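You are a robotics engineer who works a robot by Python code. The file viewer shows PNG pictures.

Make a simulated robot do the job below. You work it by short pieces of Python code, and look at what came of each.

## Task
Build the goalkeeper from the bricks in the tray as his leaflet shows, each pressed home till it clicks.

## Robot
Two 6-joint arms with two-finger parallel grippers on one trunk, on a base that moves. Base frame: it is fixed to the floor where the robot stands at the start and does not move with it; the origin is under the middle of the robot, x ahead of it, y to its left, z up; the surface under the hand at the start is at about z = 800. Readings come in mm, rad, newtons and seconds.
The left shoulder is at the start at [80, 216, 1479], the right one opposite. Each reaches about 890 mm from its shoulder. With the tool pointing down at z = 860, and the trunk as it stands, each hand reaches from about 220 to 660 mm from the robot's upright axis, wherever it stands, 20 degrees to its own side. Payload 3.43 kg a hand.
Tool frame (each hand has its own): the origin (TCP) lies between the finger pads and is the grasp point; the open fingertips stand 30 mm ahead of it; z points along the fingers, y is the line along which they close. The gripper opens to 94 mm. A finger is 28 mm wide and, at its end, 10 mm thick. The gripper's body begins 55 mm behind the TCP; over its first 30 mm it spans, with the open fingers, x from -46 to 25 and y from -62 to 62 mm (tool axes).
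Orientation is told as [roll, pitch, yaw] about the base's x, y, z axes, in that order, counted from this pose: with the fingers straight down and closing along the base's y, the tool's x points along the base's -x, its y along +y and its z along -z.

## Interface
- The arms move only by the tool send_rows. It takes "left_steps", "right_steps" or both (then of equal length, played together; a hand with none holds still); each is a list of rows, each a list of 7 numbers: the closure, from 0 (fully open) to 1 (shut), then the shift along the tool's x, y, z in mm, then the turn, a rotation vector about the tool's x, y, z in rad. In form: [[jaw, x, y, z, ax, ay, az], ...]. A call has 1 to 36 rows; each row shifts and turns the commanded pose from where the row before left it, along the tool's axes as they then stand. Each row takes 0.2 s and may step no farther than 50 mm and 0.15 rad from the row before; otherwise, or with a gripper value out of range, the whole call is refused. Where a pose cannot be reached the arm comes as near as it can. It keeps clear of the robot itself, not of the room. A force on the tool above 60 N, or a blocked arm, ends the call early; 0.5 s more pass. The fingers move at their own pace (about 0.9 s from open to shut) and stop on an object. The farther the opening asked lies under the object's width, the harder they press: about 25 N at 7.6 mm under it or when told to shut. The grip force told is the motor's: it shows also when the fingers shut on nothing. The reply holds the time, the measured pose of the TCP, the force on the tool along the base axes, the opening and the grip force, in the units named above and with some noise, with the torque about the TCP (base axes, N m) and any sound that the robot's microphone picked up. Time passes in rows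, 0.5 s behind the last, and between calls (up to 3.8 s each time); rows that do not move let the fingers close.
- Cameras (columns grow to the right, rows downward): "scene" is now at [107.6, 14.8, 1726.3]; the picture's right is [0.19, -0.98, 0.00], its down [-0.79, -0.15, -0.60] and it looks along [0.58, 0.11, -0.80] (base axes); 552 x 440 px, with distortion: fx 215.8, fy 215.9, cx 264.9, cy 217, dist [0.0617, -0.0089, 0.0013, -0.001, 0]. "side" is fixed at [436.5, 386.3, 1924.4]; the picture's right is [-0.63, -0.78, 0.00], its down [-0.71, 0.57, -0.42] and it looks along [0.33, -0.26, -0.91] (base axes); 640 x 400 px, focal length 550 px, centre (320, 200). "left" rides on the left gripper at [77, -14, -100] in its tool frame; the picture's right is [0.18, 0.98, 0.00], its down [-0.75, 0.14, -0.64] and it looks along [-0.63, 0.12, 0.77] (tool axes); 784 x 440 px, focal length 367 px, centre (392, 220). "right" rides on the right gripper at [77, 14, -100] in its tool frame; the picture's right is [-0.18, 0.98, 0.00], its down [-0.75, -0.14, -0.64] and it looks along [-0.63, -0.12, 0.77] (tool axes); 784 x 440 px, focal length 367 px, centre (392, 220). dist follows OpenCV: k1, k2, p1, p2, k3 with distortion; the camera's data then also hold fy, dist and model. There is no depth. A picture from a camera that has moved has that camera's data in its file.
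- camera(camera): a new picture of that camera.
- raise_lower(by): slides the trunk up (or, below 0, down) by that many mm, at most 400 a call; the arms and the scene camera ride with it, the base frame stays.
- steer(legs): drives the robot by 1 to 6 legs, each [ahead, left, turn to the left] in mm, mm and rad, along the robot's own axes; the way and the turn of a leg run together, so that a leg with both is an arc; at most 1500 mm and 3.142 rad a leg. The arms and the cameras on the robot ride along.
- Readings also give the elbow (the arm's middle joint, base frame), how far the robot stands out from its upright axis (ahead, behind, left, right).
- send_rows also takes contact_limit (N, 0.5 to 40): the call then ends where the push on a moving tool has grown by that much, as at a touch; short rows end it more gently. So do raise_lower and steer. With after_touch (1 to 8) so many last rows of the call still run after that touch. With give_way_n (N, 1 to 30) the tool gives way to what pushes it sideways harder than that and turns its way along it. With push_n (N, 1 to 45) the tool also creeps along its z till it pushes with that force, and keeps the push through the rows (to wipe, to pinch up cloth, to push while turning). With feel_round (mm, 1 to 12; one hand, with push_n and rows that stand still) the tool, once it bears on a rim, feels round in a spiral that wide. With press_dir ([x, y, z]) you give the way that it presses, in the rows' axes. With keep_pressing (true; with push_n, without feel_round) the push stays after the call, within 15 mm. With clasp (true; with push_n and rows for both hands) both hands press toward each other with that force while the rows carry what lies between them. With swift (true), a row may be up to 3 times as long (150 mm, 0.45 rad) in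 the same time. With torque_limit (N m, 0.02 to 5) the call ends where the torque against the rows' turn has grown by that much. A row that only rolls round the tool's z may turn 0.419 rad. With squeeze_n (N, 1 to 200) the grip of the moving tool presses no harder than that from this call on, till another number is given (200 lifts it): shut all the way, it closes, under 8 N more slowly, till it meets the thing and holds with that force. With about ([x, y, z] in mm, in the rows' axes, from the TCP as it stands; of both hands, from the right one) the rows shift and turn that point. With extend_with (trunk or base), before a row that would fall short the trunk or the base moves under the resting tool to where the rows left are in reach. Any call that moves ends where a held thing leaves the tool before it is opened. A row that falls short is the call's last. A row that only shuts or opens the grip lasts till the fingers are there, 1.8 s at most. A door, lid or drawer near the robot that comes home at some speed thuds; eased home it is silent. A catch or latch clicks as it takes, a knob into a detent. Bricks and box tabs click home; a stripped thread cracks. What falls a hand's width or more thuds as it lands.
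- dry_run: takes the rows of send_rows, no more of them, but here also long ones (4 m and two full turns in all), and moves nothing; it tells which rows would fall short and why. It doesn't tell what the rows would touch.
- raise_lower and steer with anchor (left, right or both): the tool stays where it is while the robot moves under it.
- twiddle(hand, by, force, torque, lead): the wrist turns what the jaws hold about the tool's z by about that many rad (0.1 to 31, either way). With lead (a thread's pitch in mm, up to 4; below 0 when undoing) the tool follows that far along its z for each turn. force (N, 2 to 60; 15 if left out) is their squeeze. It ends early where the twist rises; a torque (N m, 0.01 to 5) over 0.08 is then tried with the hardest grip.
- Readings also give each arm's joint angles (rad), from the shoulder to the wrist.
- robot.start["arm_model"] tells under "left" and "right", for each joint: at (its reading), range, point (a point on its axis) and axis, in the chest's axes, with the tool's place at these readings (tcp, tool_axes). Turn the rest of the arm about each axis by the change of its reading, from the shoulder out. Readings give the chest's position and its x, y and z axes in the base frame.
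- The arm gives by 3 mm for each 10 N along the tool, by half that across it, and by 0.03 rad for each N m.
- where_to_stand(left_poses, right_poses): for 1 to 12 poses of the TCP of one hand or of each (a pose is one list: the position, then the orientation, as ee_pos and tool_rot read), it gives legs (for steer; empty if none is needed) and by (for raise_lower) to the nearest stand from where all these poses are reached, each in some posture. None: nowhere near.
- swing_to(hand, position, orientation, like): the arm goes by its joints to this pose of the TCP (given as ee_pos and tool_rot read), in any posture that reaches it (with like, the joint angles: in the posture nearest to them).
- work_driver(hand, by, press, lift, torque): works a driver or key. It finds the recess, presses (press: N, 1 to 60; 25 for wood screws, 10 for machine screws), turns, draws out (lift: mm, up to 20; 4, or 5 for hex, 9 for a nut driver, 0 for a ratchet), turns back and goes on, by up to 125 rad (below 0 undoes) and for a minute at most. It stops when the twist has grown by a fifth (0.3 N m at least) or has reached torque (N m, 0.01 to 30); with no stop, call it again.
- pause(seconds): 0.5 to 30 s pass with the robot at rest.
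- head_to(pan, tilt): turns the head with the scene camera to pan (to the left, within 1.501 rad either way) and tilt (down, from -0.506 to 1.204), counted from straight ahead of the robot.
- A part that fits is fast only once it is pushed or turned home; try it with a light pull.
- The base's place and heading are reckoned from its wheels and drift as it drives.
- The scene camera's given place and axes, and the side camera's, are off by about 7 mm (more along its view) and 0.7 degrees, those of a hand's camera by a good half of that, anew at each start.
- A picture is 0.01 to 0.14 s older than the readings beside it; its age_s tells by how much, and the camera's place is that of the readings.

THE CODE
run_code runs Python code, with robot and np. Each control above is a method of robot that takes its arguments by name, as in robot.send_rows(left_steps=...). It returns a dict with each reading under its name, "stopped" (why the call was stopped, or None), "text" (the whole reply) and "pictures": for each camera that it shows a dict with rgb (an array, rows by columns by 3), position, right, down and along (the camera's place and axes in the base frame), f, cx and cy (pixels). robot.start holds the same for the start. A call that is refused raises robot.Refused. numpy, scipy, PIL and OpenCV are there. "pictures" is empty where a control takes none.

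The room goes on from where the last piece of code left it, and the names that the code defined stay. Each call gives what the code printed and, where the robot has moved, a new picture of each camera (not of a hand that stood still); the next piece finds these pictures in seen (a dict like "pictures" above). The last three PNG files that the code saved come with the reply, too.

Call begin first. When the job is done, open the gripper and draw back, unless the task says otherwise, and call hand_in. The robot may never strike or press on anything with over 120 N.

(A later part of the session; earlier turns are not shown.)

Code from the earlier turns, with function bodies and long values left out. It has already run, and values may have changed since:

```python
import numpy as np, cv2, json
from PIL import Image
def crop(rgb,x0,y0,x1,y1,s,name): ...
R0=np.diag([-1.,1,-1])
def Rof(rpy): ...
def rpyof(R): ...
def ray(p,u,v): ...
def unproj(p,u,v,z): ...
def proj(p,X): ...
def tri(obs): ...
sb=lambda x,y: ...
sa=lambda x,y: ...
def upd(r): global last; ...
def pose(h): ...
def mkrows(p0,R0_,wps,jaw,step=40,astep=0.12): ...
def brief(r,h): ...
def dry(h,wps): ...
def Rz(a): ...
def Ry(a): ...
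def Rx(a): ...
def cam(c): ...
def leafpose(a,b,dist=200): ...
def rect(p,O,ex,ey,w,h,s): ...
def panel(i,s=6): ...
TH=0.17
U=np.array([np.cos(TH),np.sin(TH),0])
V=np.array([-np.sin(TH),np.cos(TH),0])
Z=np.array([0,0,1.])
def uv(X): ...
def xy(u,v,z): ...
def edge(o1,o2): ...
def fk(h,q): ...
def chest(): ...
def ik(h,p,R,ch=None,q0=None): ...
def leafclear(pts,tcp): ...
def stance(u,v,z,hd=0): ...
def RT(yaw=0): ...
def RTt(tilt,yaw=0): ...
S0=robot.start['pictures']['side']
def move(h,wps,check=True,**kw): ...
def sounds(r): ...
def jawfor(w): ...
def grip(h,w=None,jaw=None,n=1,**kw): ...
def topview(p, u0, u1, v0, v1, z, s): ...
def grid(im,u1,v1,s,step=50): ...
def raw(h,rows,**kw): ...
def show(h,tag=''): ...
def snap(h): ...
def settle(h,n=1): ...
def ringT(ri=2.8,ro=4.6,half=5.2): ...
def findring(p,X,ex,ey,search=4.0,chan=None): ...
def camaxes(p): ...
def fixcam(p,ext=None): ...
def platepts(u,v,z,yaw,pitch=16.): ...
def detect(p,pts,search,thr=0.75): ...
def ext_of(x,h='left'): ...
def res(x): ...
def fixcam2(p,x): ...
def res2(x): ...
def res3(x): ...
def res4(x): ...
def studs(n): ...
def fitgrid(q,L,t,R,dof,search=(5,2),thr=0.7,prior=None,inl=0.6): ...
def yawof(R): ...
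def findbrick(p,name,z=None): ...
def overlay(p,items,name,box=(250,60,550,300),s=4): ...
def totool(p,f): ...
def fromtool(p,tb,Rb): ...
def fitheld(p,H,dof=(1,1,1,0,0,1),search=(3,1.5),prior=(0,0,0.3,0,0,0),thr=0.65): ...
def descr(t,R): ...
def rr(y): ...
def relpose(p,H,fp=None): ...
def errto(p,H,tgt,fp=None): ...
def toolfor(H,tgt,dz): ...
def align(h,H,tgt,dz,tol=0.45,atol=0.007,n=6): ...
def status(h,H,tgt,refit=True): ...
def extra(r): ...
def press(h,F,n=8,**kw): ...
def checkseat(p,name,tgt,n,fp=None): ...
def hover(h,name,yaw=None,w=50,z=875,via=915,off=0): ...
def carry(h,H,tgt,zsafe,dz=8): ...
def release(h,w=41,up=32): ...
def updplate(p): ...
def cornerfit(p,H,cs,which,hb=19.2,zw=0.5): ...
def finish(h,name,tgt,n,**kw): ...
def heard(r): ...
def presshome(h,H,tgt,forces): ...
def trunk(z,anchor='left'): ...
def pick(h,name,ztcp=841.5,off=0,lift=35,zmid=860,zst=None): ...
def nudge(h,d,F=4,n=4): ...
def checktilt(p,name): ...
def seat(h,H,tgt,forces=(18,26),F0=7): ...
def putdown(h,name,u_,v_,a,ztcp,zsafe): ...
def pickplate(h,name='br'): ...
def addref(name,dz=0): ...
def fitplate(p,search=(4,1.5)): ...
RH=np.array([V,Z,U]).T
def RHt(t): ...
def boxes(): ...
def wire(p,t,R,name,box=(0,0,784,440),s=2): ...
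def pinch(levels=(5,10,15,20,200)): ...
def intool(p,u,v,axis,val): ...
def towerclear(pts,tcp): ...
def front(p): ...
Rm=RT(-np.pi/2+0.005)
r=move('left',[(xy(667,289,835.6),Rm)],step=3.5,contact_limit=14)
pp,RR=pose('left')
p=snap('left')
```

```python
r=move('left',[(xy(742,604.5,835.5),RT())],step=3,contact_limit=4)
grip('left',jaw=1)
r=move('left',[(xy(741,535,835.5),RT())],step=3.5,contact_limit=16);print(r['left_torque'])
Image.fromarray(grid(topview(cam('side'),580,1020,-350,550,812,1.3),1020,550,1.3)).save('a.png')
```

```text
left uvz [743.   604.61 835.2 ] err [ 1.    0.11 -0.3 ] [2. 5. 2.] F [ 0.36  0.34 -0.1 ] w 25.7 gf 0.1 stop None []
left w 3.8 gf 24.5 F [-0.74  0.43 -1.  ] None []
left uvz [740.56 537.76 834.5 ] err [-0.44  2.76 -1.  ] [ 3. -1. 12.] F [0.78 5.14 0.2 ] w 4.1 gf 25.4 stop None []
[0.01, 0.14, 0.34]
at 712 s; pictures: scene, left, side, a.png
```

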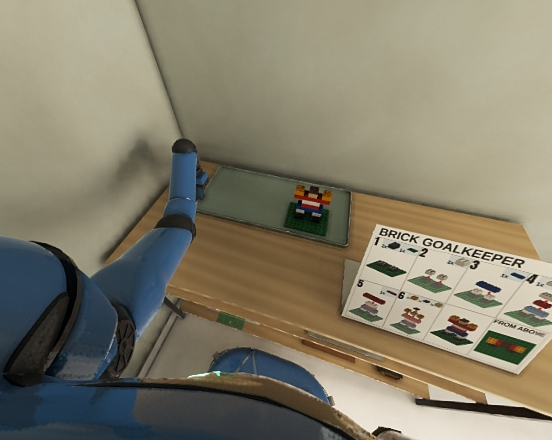

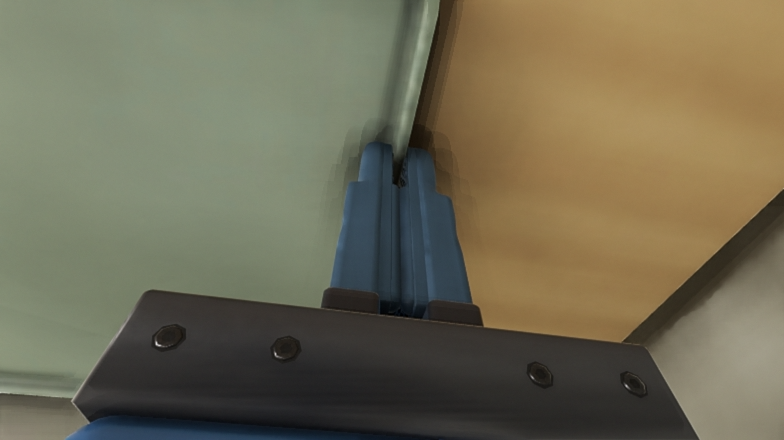

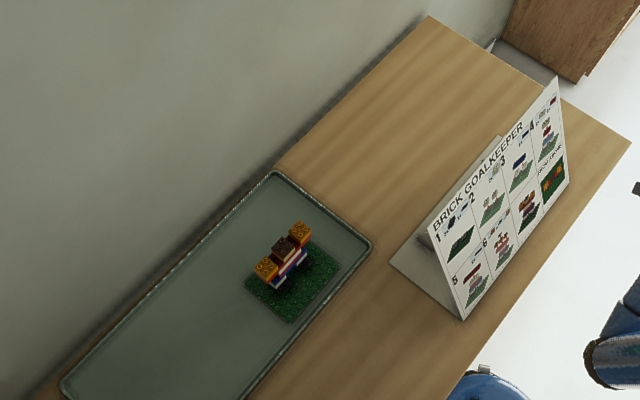

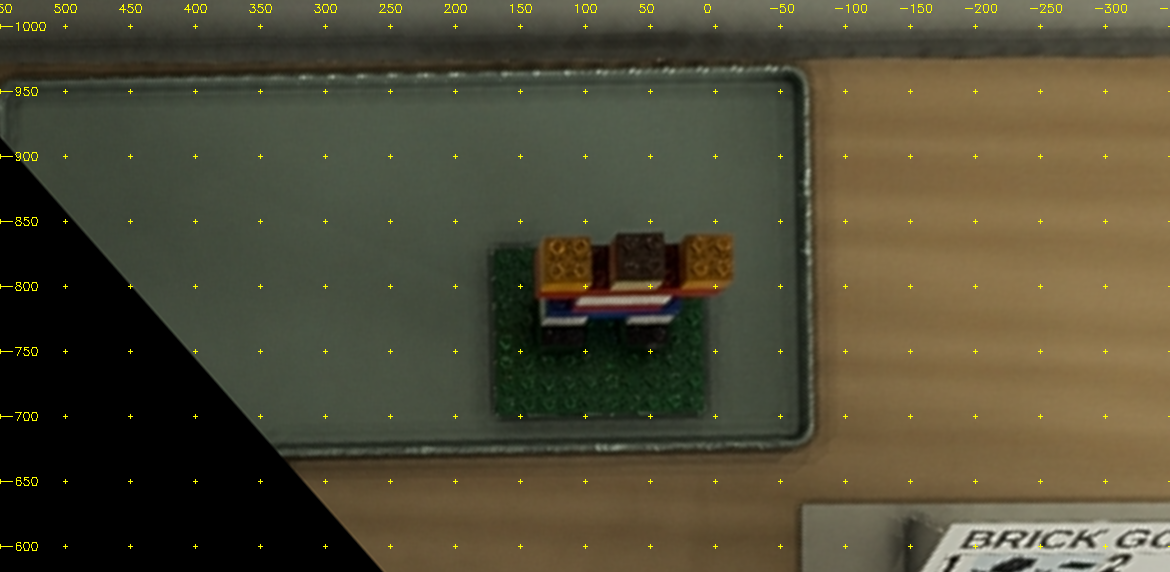

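```python
r=move('left',[(xy(740,500,835.2),RT(-0.003)),(xy(740,430,835.2),RT(-0.005))],step=3.5,contact_limit=12);print(r['left_torque'])
A=grid(topview(cam('side'),580,1020,-350,550,812,1.3),1020,550,1.3)
Image.fromarray(A).save('a.png')
```

```text
left uvz [738.55 429.14 835.8 ] err [-1.45 -0.86  0.6 ] [-1. -1. -0.] F [-0.41  2.91 -1.3 ] w 4.1 gf 25.0 stop None []
[0.09, -0.15, 0.41]
at 719 s; pictures: scene, left, side, a.png
```

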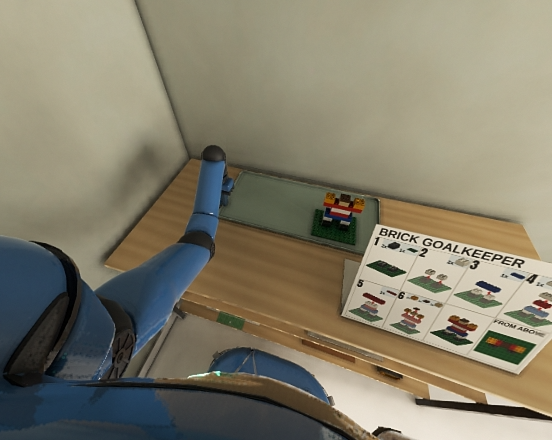

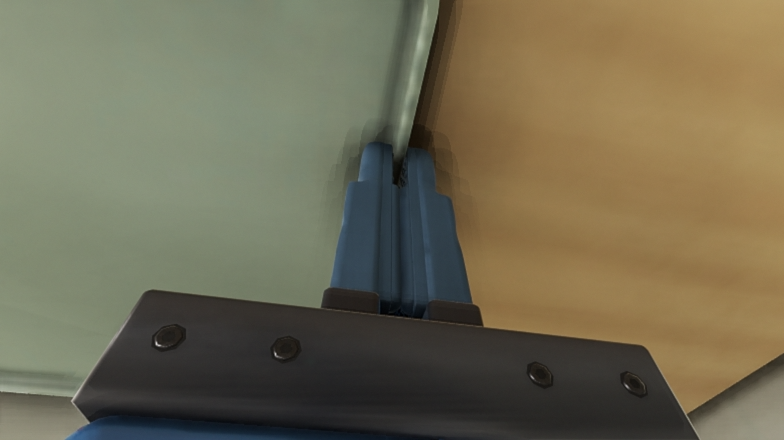

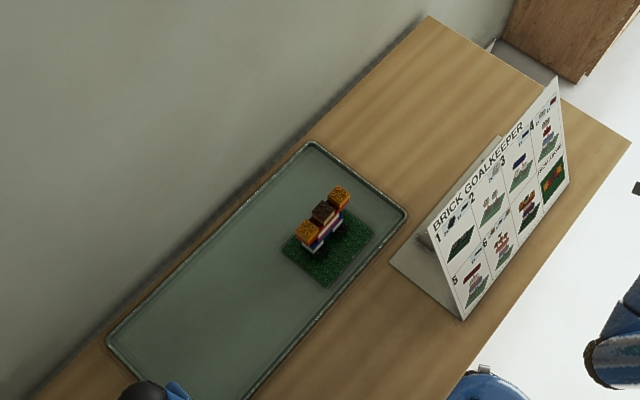

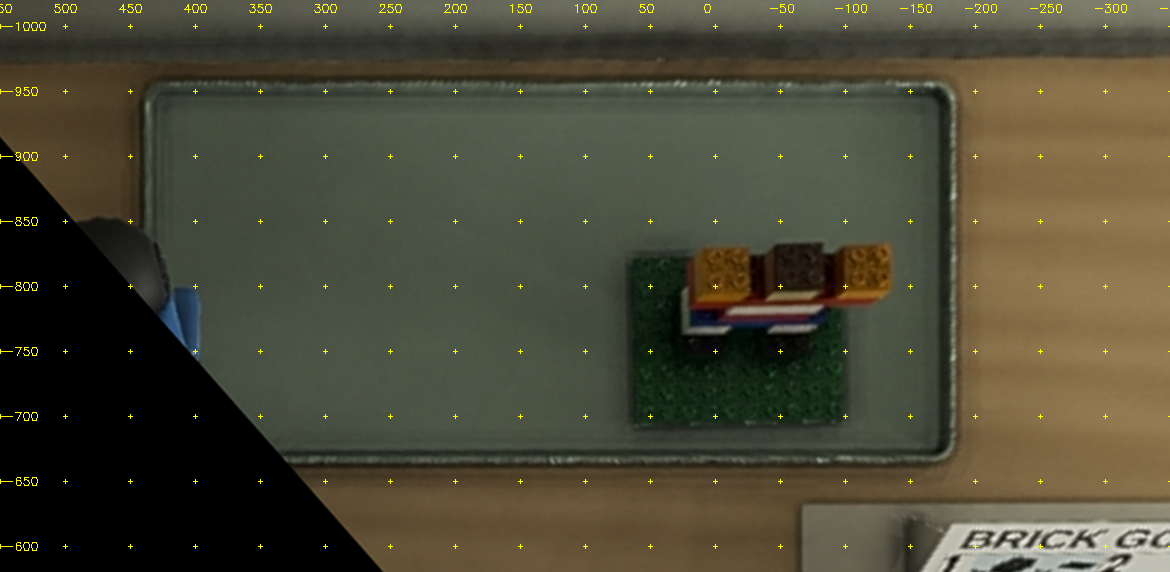

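```python
r=move('left',[(xy(743,308,835.2),RT(-0.005))],step=3.5,contact_limit=12);print(r['left_torque'])
pp,RR=pose('left');move('left',[(pp+V*1.0,RR@Rz(-0.008))],step=2)
grip('left',w=30)
pp,RR=pose('left');move('left',[(pp+Z*22,RR)],step=10)
trunk(1440,anchor=None)
Image.fromarray(np.vstack([grid(topview(S_,580,1020,-350,550,812,1.3),1020,550,1.3) for S_ in (S0,cam('side'))])).save('a.png')
```

```text
left uvz [739.19 307.58 834.6 ] err [-3.81 -0.42 -0.6 ] [-1. -1. -2.] F [ 0.03  3.14 -2.  ] w 4.1 gf 25.1 stop None []
[0.09, -0.23, 0.3]
left uvz [739.08 307.49 834.6 ] err [-0.12 -1.08  0.  ] [ 0. -0. -8.] F [ 0.45  2.05 -1.4 ] w 4.1 gf 25.0 stop None []
left w 30.0 gf 0.0 F [0.12 0.08 1.  ] None []
left uvz [738.39 305.89 858.4 ] err [ 1.44 -1.67  0.6 ] [0. 0. 0.] F [-0.83 -0.67  0.1 ] w 30.0 gf 0.1 stop None []
trunk None [ 102.11   74.7  1438.1 ] [ 738.77  305.72 1066.4 ]
at 732 s; pictures: scene, right, left, side, a.png
```

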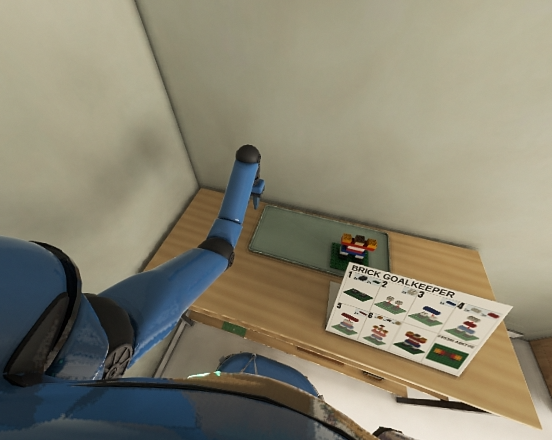

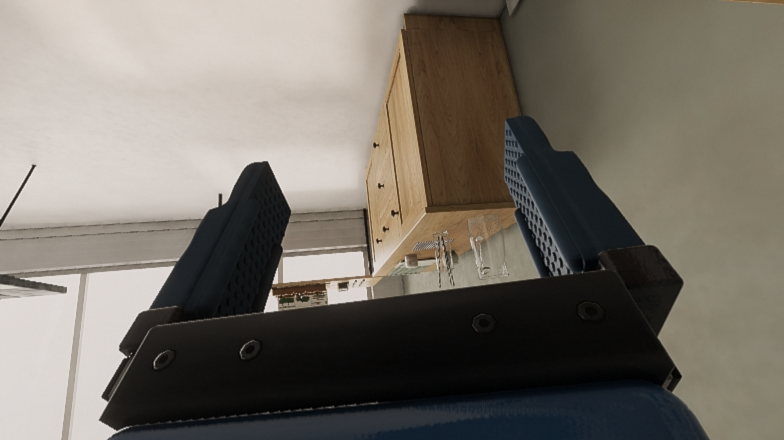

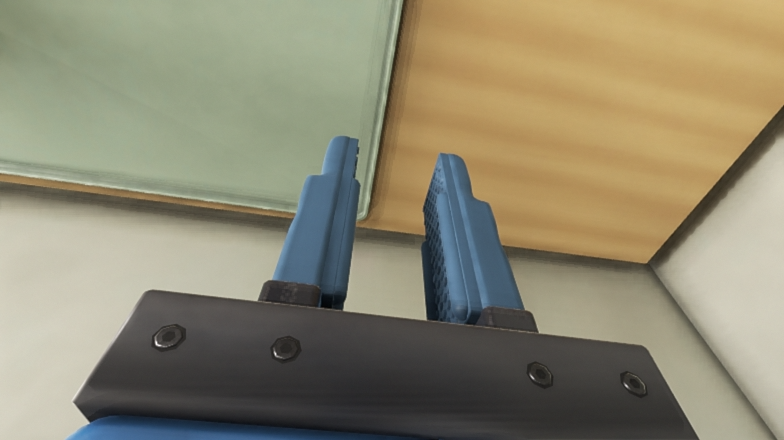

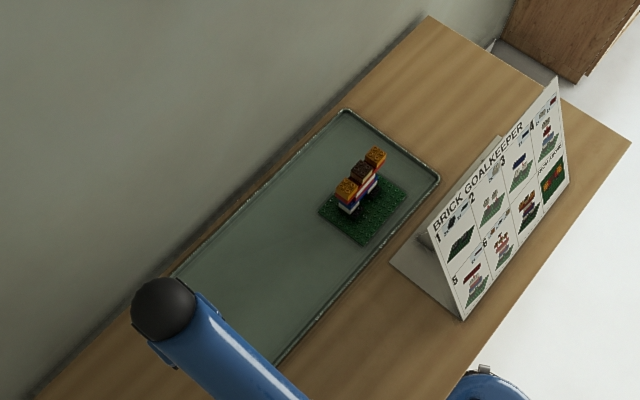

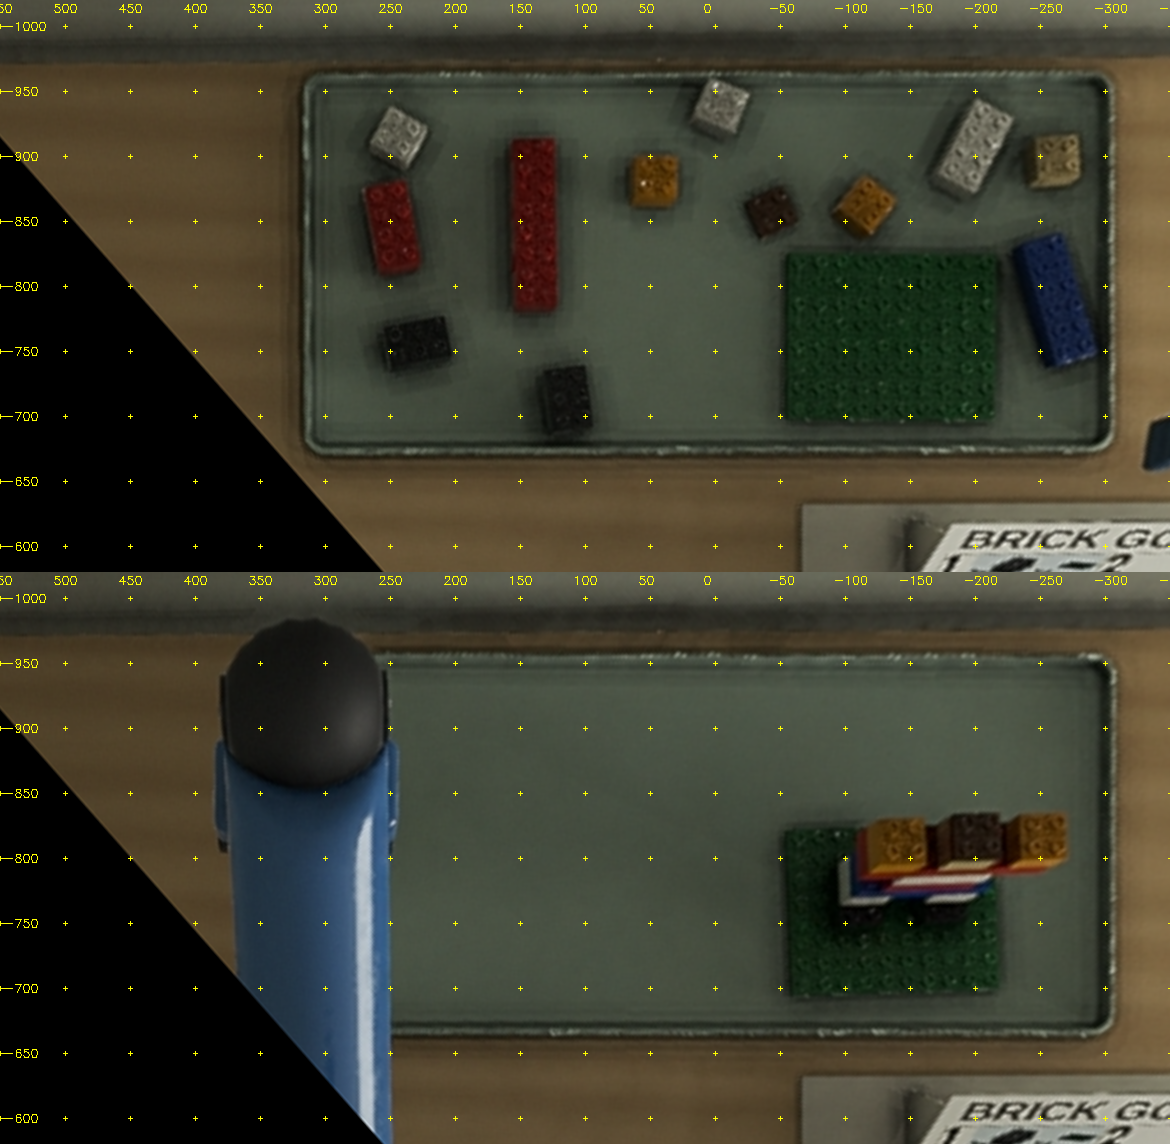

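```python
Rl=Rz(TH-0.75)@Ry(-0.55)@R0
move('left',[(xy(690,230,1040),Rz(TH-0.3)@Ry(-0.25)@R0),(xy(690,50,965),Rl)],step=20,jaw=0);settle('left')
p=snap('left');Image.fromarray(p['rgb'][::-1,::-1][140:,150:650]).resize((1500,900),Image.LANCZOS).save('a.png')
move('left',[(xy(620,230,1000),Rz(TH-0.3)@Ry(-0.25)@R0),(xy(500,400,950),RT(0.8)),(xy(400,450,940),RT(2.6))],step=25);settle('left')
p=snap('left');Image.fromarray(p['rgb']).resize((1176,660),Image.LANCZOS).save('b.png')
move('left',[(xy(430,400,950),RT(1.2)),(xy(460,340,960),RT(0))],step=25)
upd(robot.head_to(pan=0.0,tilt=0.85));r=upd(robot.pause(seconds=2));print(r['left_gripper_width'],r['right_gripper_width'],extra(r))
```

```text
left uvz [690.63  50.08 965.3 ] err [0.63 0.08 0.3 ] [0. 5. 4.] F [-0.23 -0.16 -0.2 ] w 93.7 gf 0.0 stop None []
Traceback (most recent call last):
  File "code93", line 5, in <module>
    move('left',[(xy(620,230,1000),Rz(TH-0.3)@Ry(-0.25)@R0),(xy(500,400,950),RT(0.8)),(xy(400,450,940),RT(2.6))],step=25);settle('left')
    ~~~~^^^^^^^^^^^^^^^^^^^^^^^^^^^^^^^^^^^^^^^^^^^^^^^^^^^^^^^^^^^^^^^^^^^^^^^^^^^^^^^^^^^^^^^^^^^^^^^^^^^^^^^^^^^^^^^^^
  File "code16", line 7, in move
    if e>0.5 or abs(q[5])>1.995 or q[3]<0.3: raise RuntimeError(f'unreachable {uv(p)} q={q} e={e}')
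                                             ^^^^^^^^^^^^^^^^^^^^^^^^^^^^^^^^^^^^^^^^^^^^^^^^^^^^^^
RuntimeError: unreachable [400. 450. 940.] q=[-0.25 -0.66  0.    2.22 -0.55 -1.4  -3.  ] e=172.86457362169674
at 736 s; pictures: scene, left, side, a.png
```

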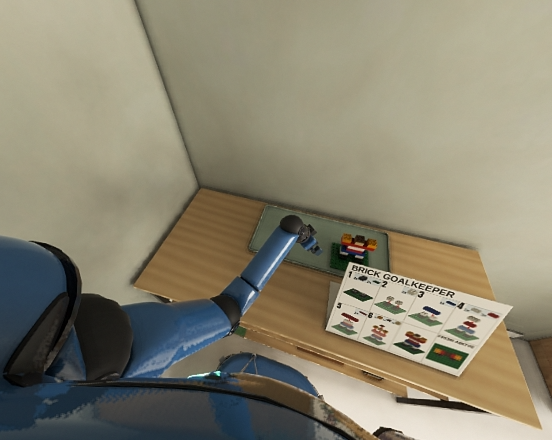

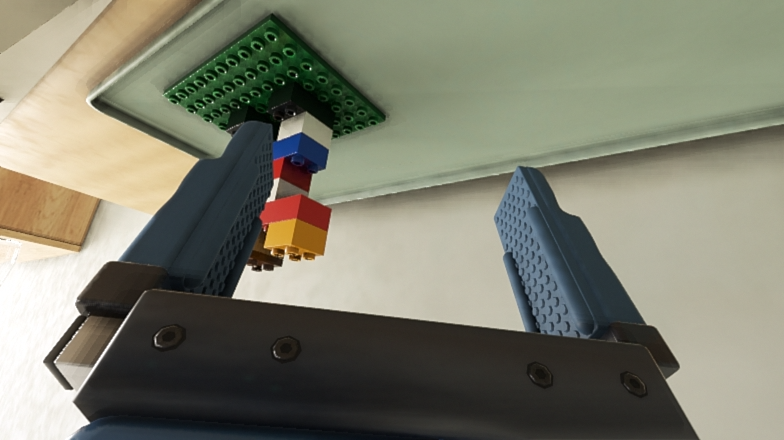

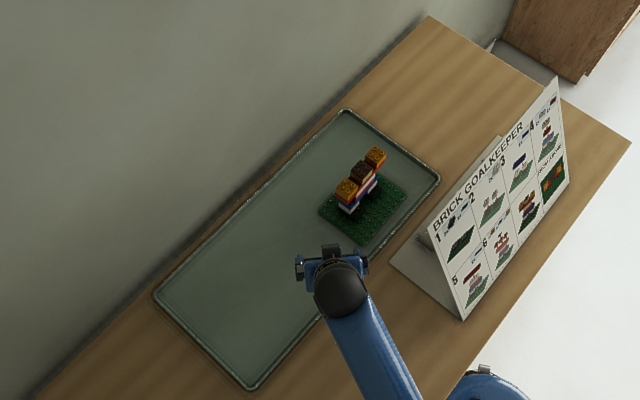

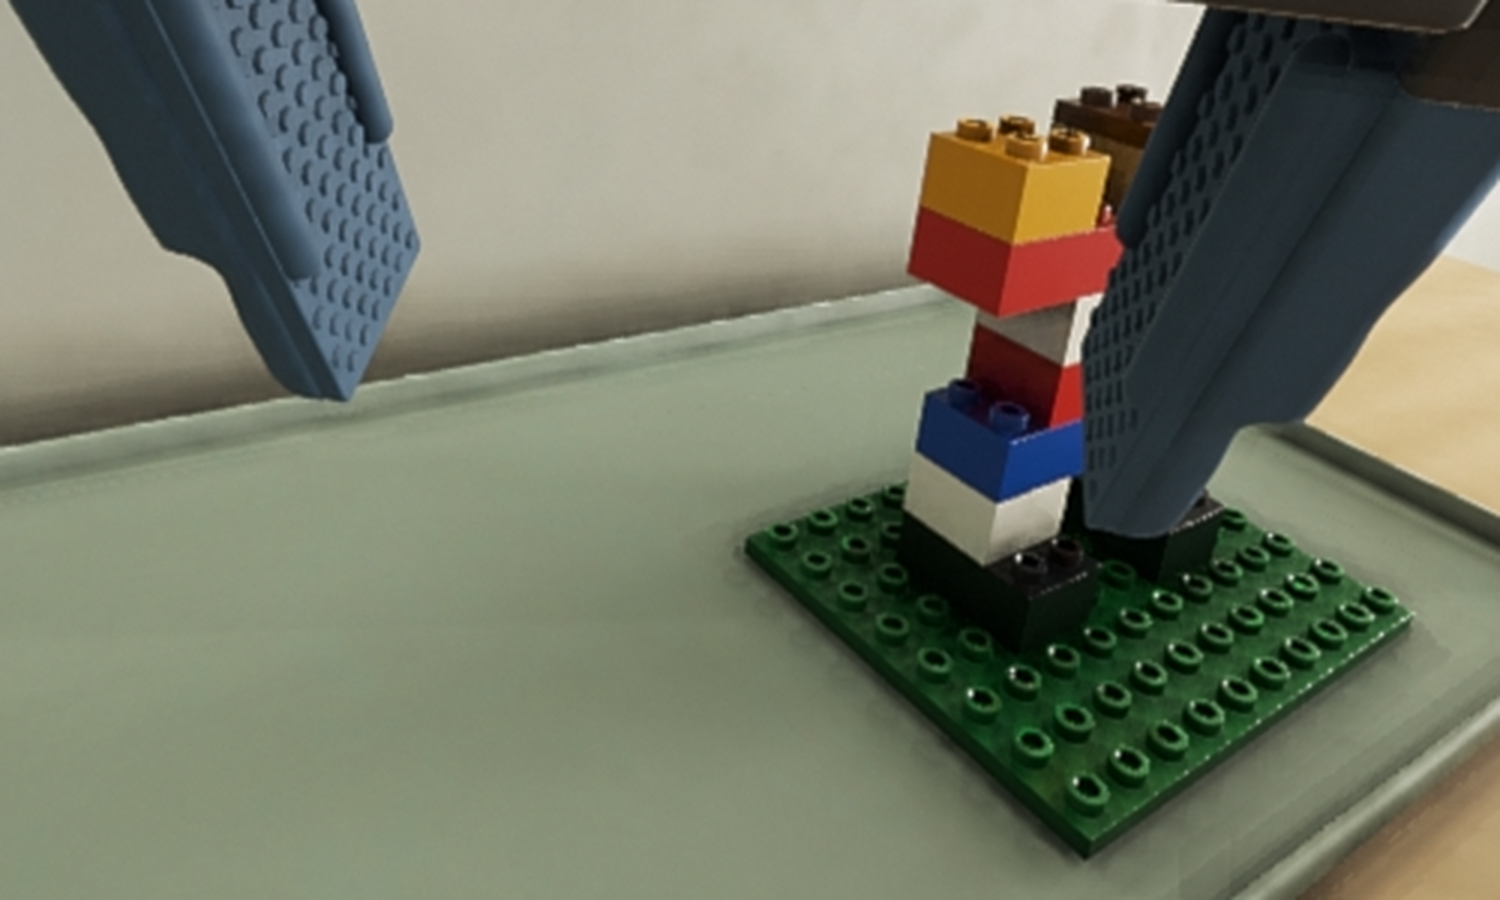

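```python
move('left',[(xy(620,230,1000),Rz(TH-0.3)@Ry(-0.25)@R0),(xy(500,400,950),RT(0.8))],step=25)
move('left',[(xy(420,450,930),RT(2.3))],step=25);settle('left')
p=snap('left');Image.fromarray(p['rgb']).resize((1176,660),Image.LANCZOS).save('b.png')
move('left',[(xy(450,400,945),RT(1.2)),(xy(480,340,950),RT(0))],step=25)
upd(robot.head_to(pan=0.0,tilt=0.85));r=upd(robot.pause(seconds=2));print(r['left_gripper_width'],r['right_gripper_width'],extra(r))
```

```text
left uvz [499.64 401.56 948.1 ] err [-0.36  1.56 -1.9 ] [-1. -9.  1.] F [-0.61 -1.21 -1.2 ] w 93.7 gf 0.1 stop None []
left uvz [421.06 449.75 930.7 ] err [ 1.06 -0.25  0.7 ] [ 7.  1. -1.] F [0.17 0.38 1.1 ] w 93.7 gf 0.1 stop None []
left uvz [478.19 339.29 951.5 ] err [-1.81 -0.71  1.5 ] [ 2.  3. -3.] F [0.68 1.   0.2 ] w 93.7 gf 0.1 stop None []
93.7 94.1 []
at 751 s; pictures: scene, left, side, b.png
```

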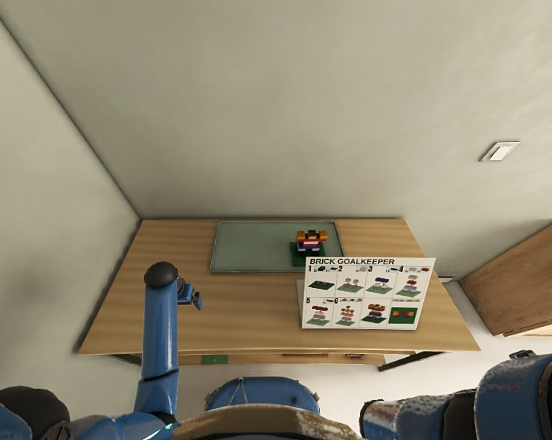

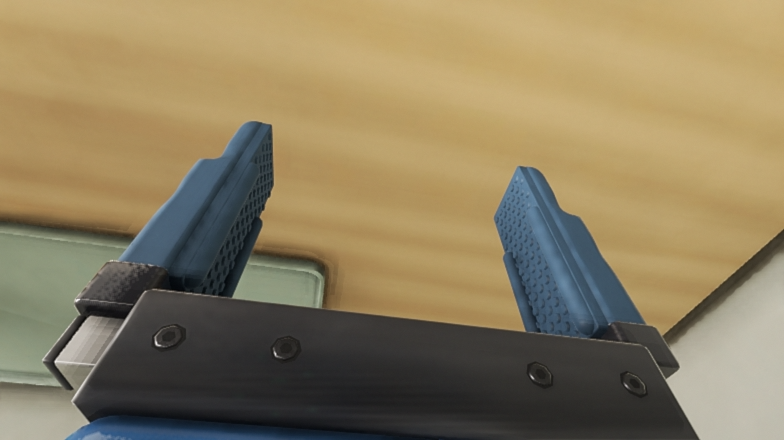

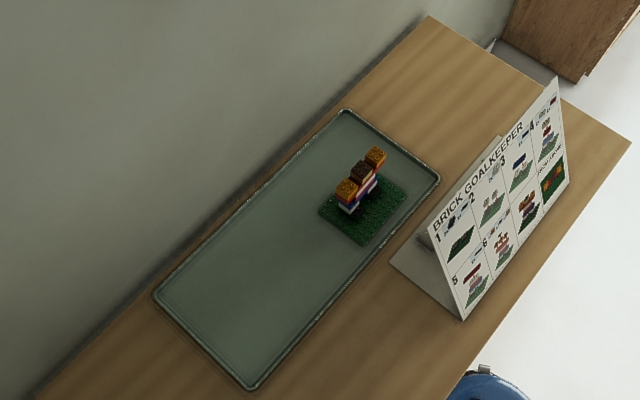

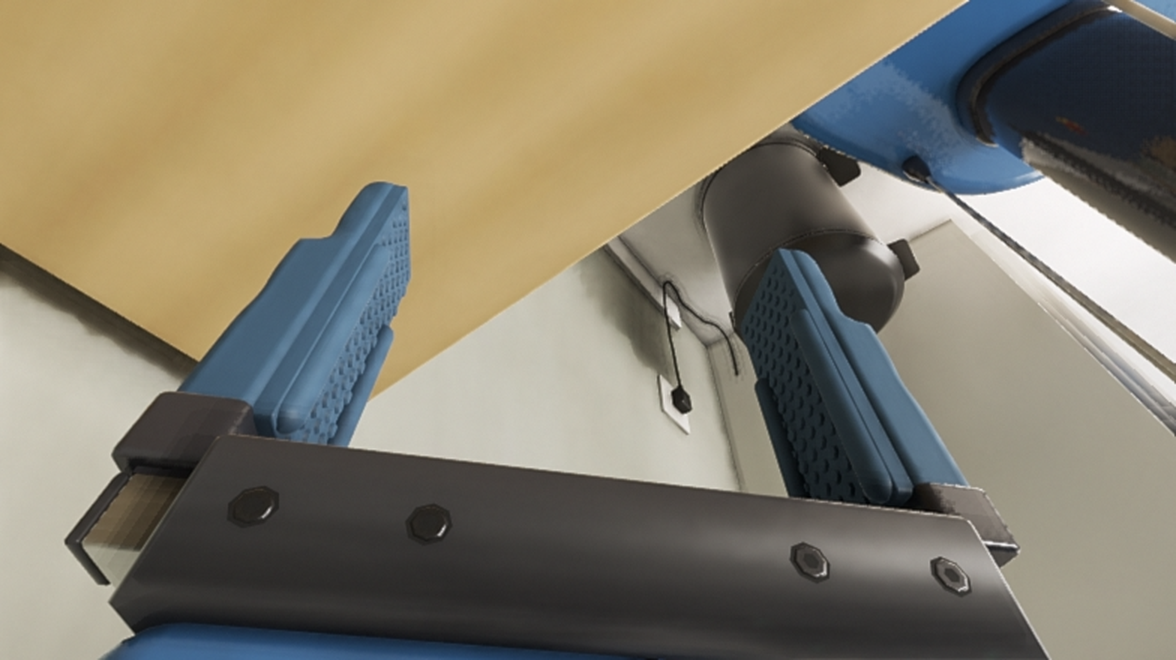

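Request:
hand_in()

```text
Handed in.
```

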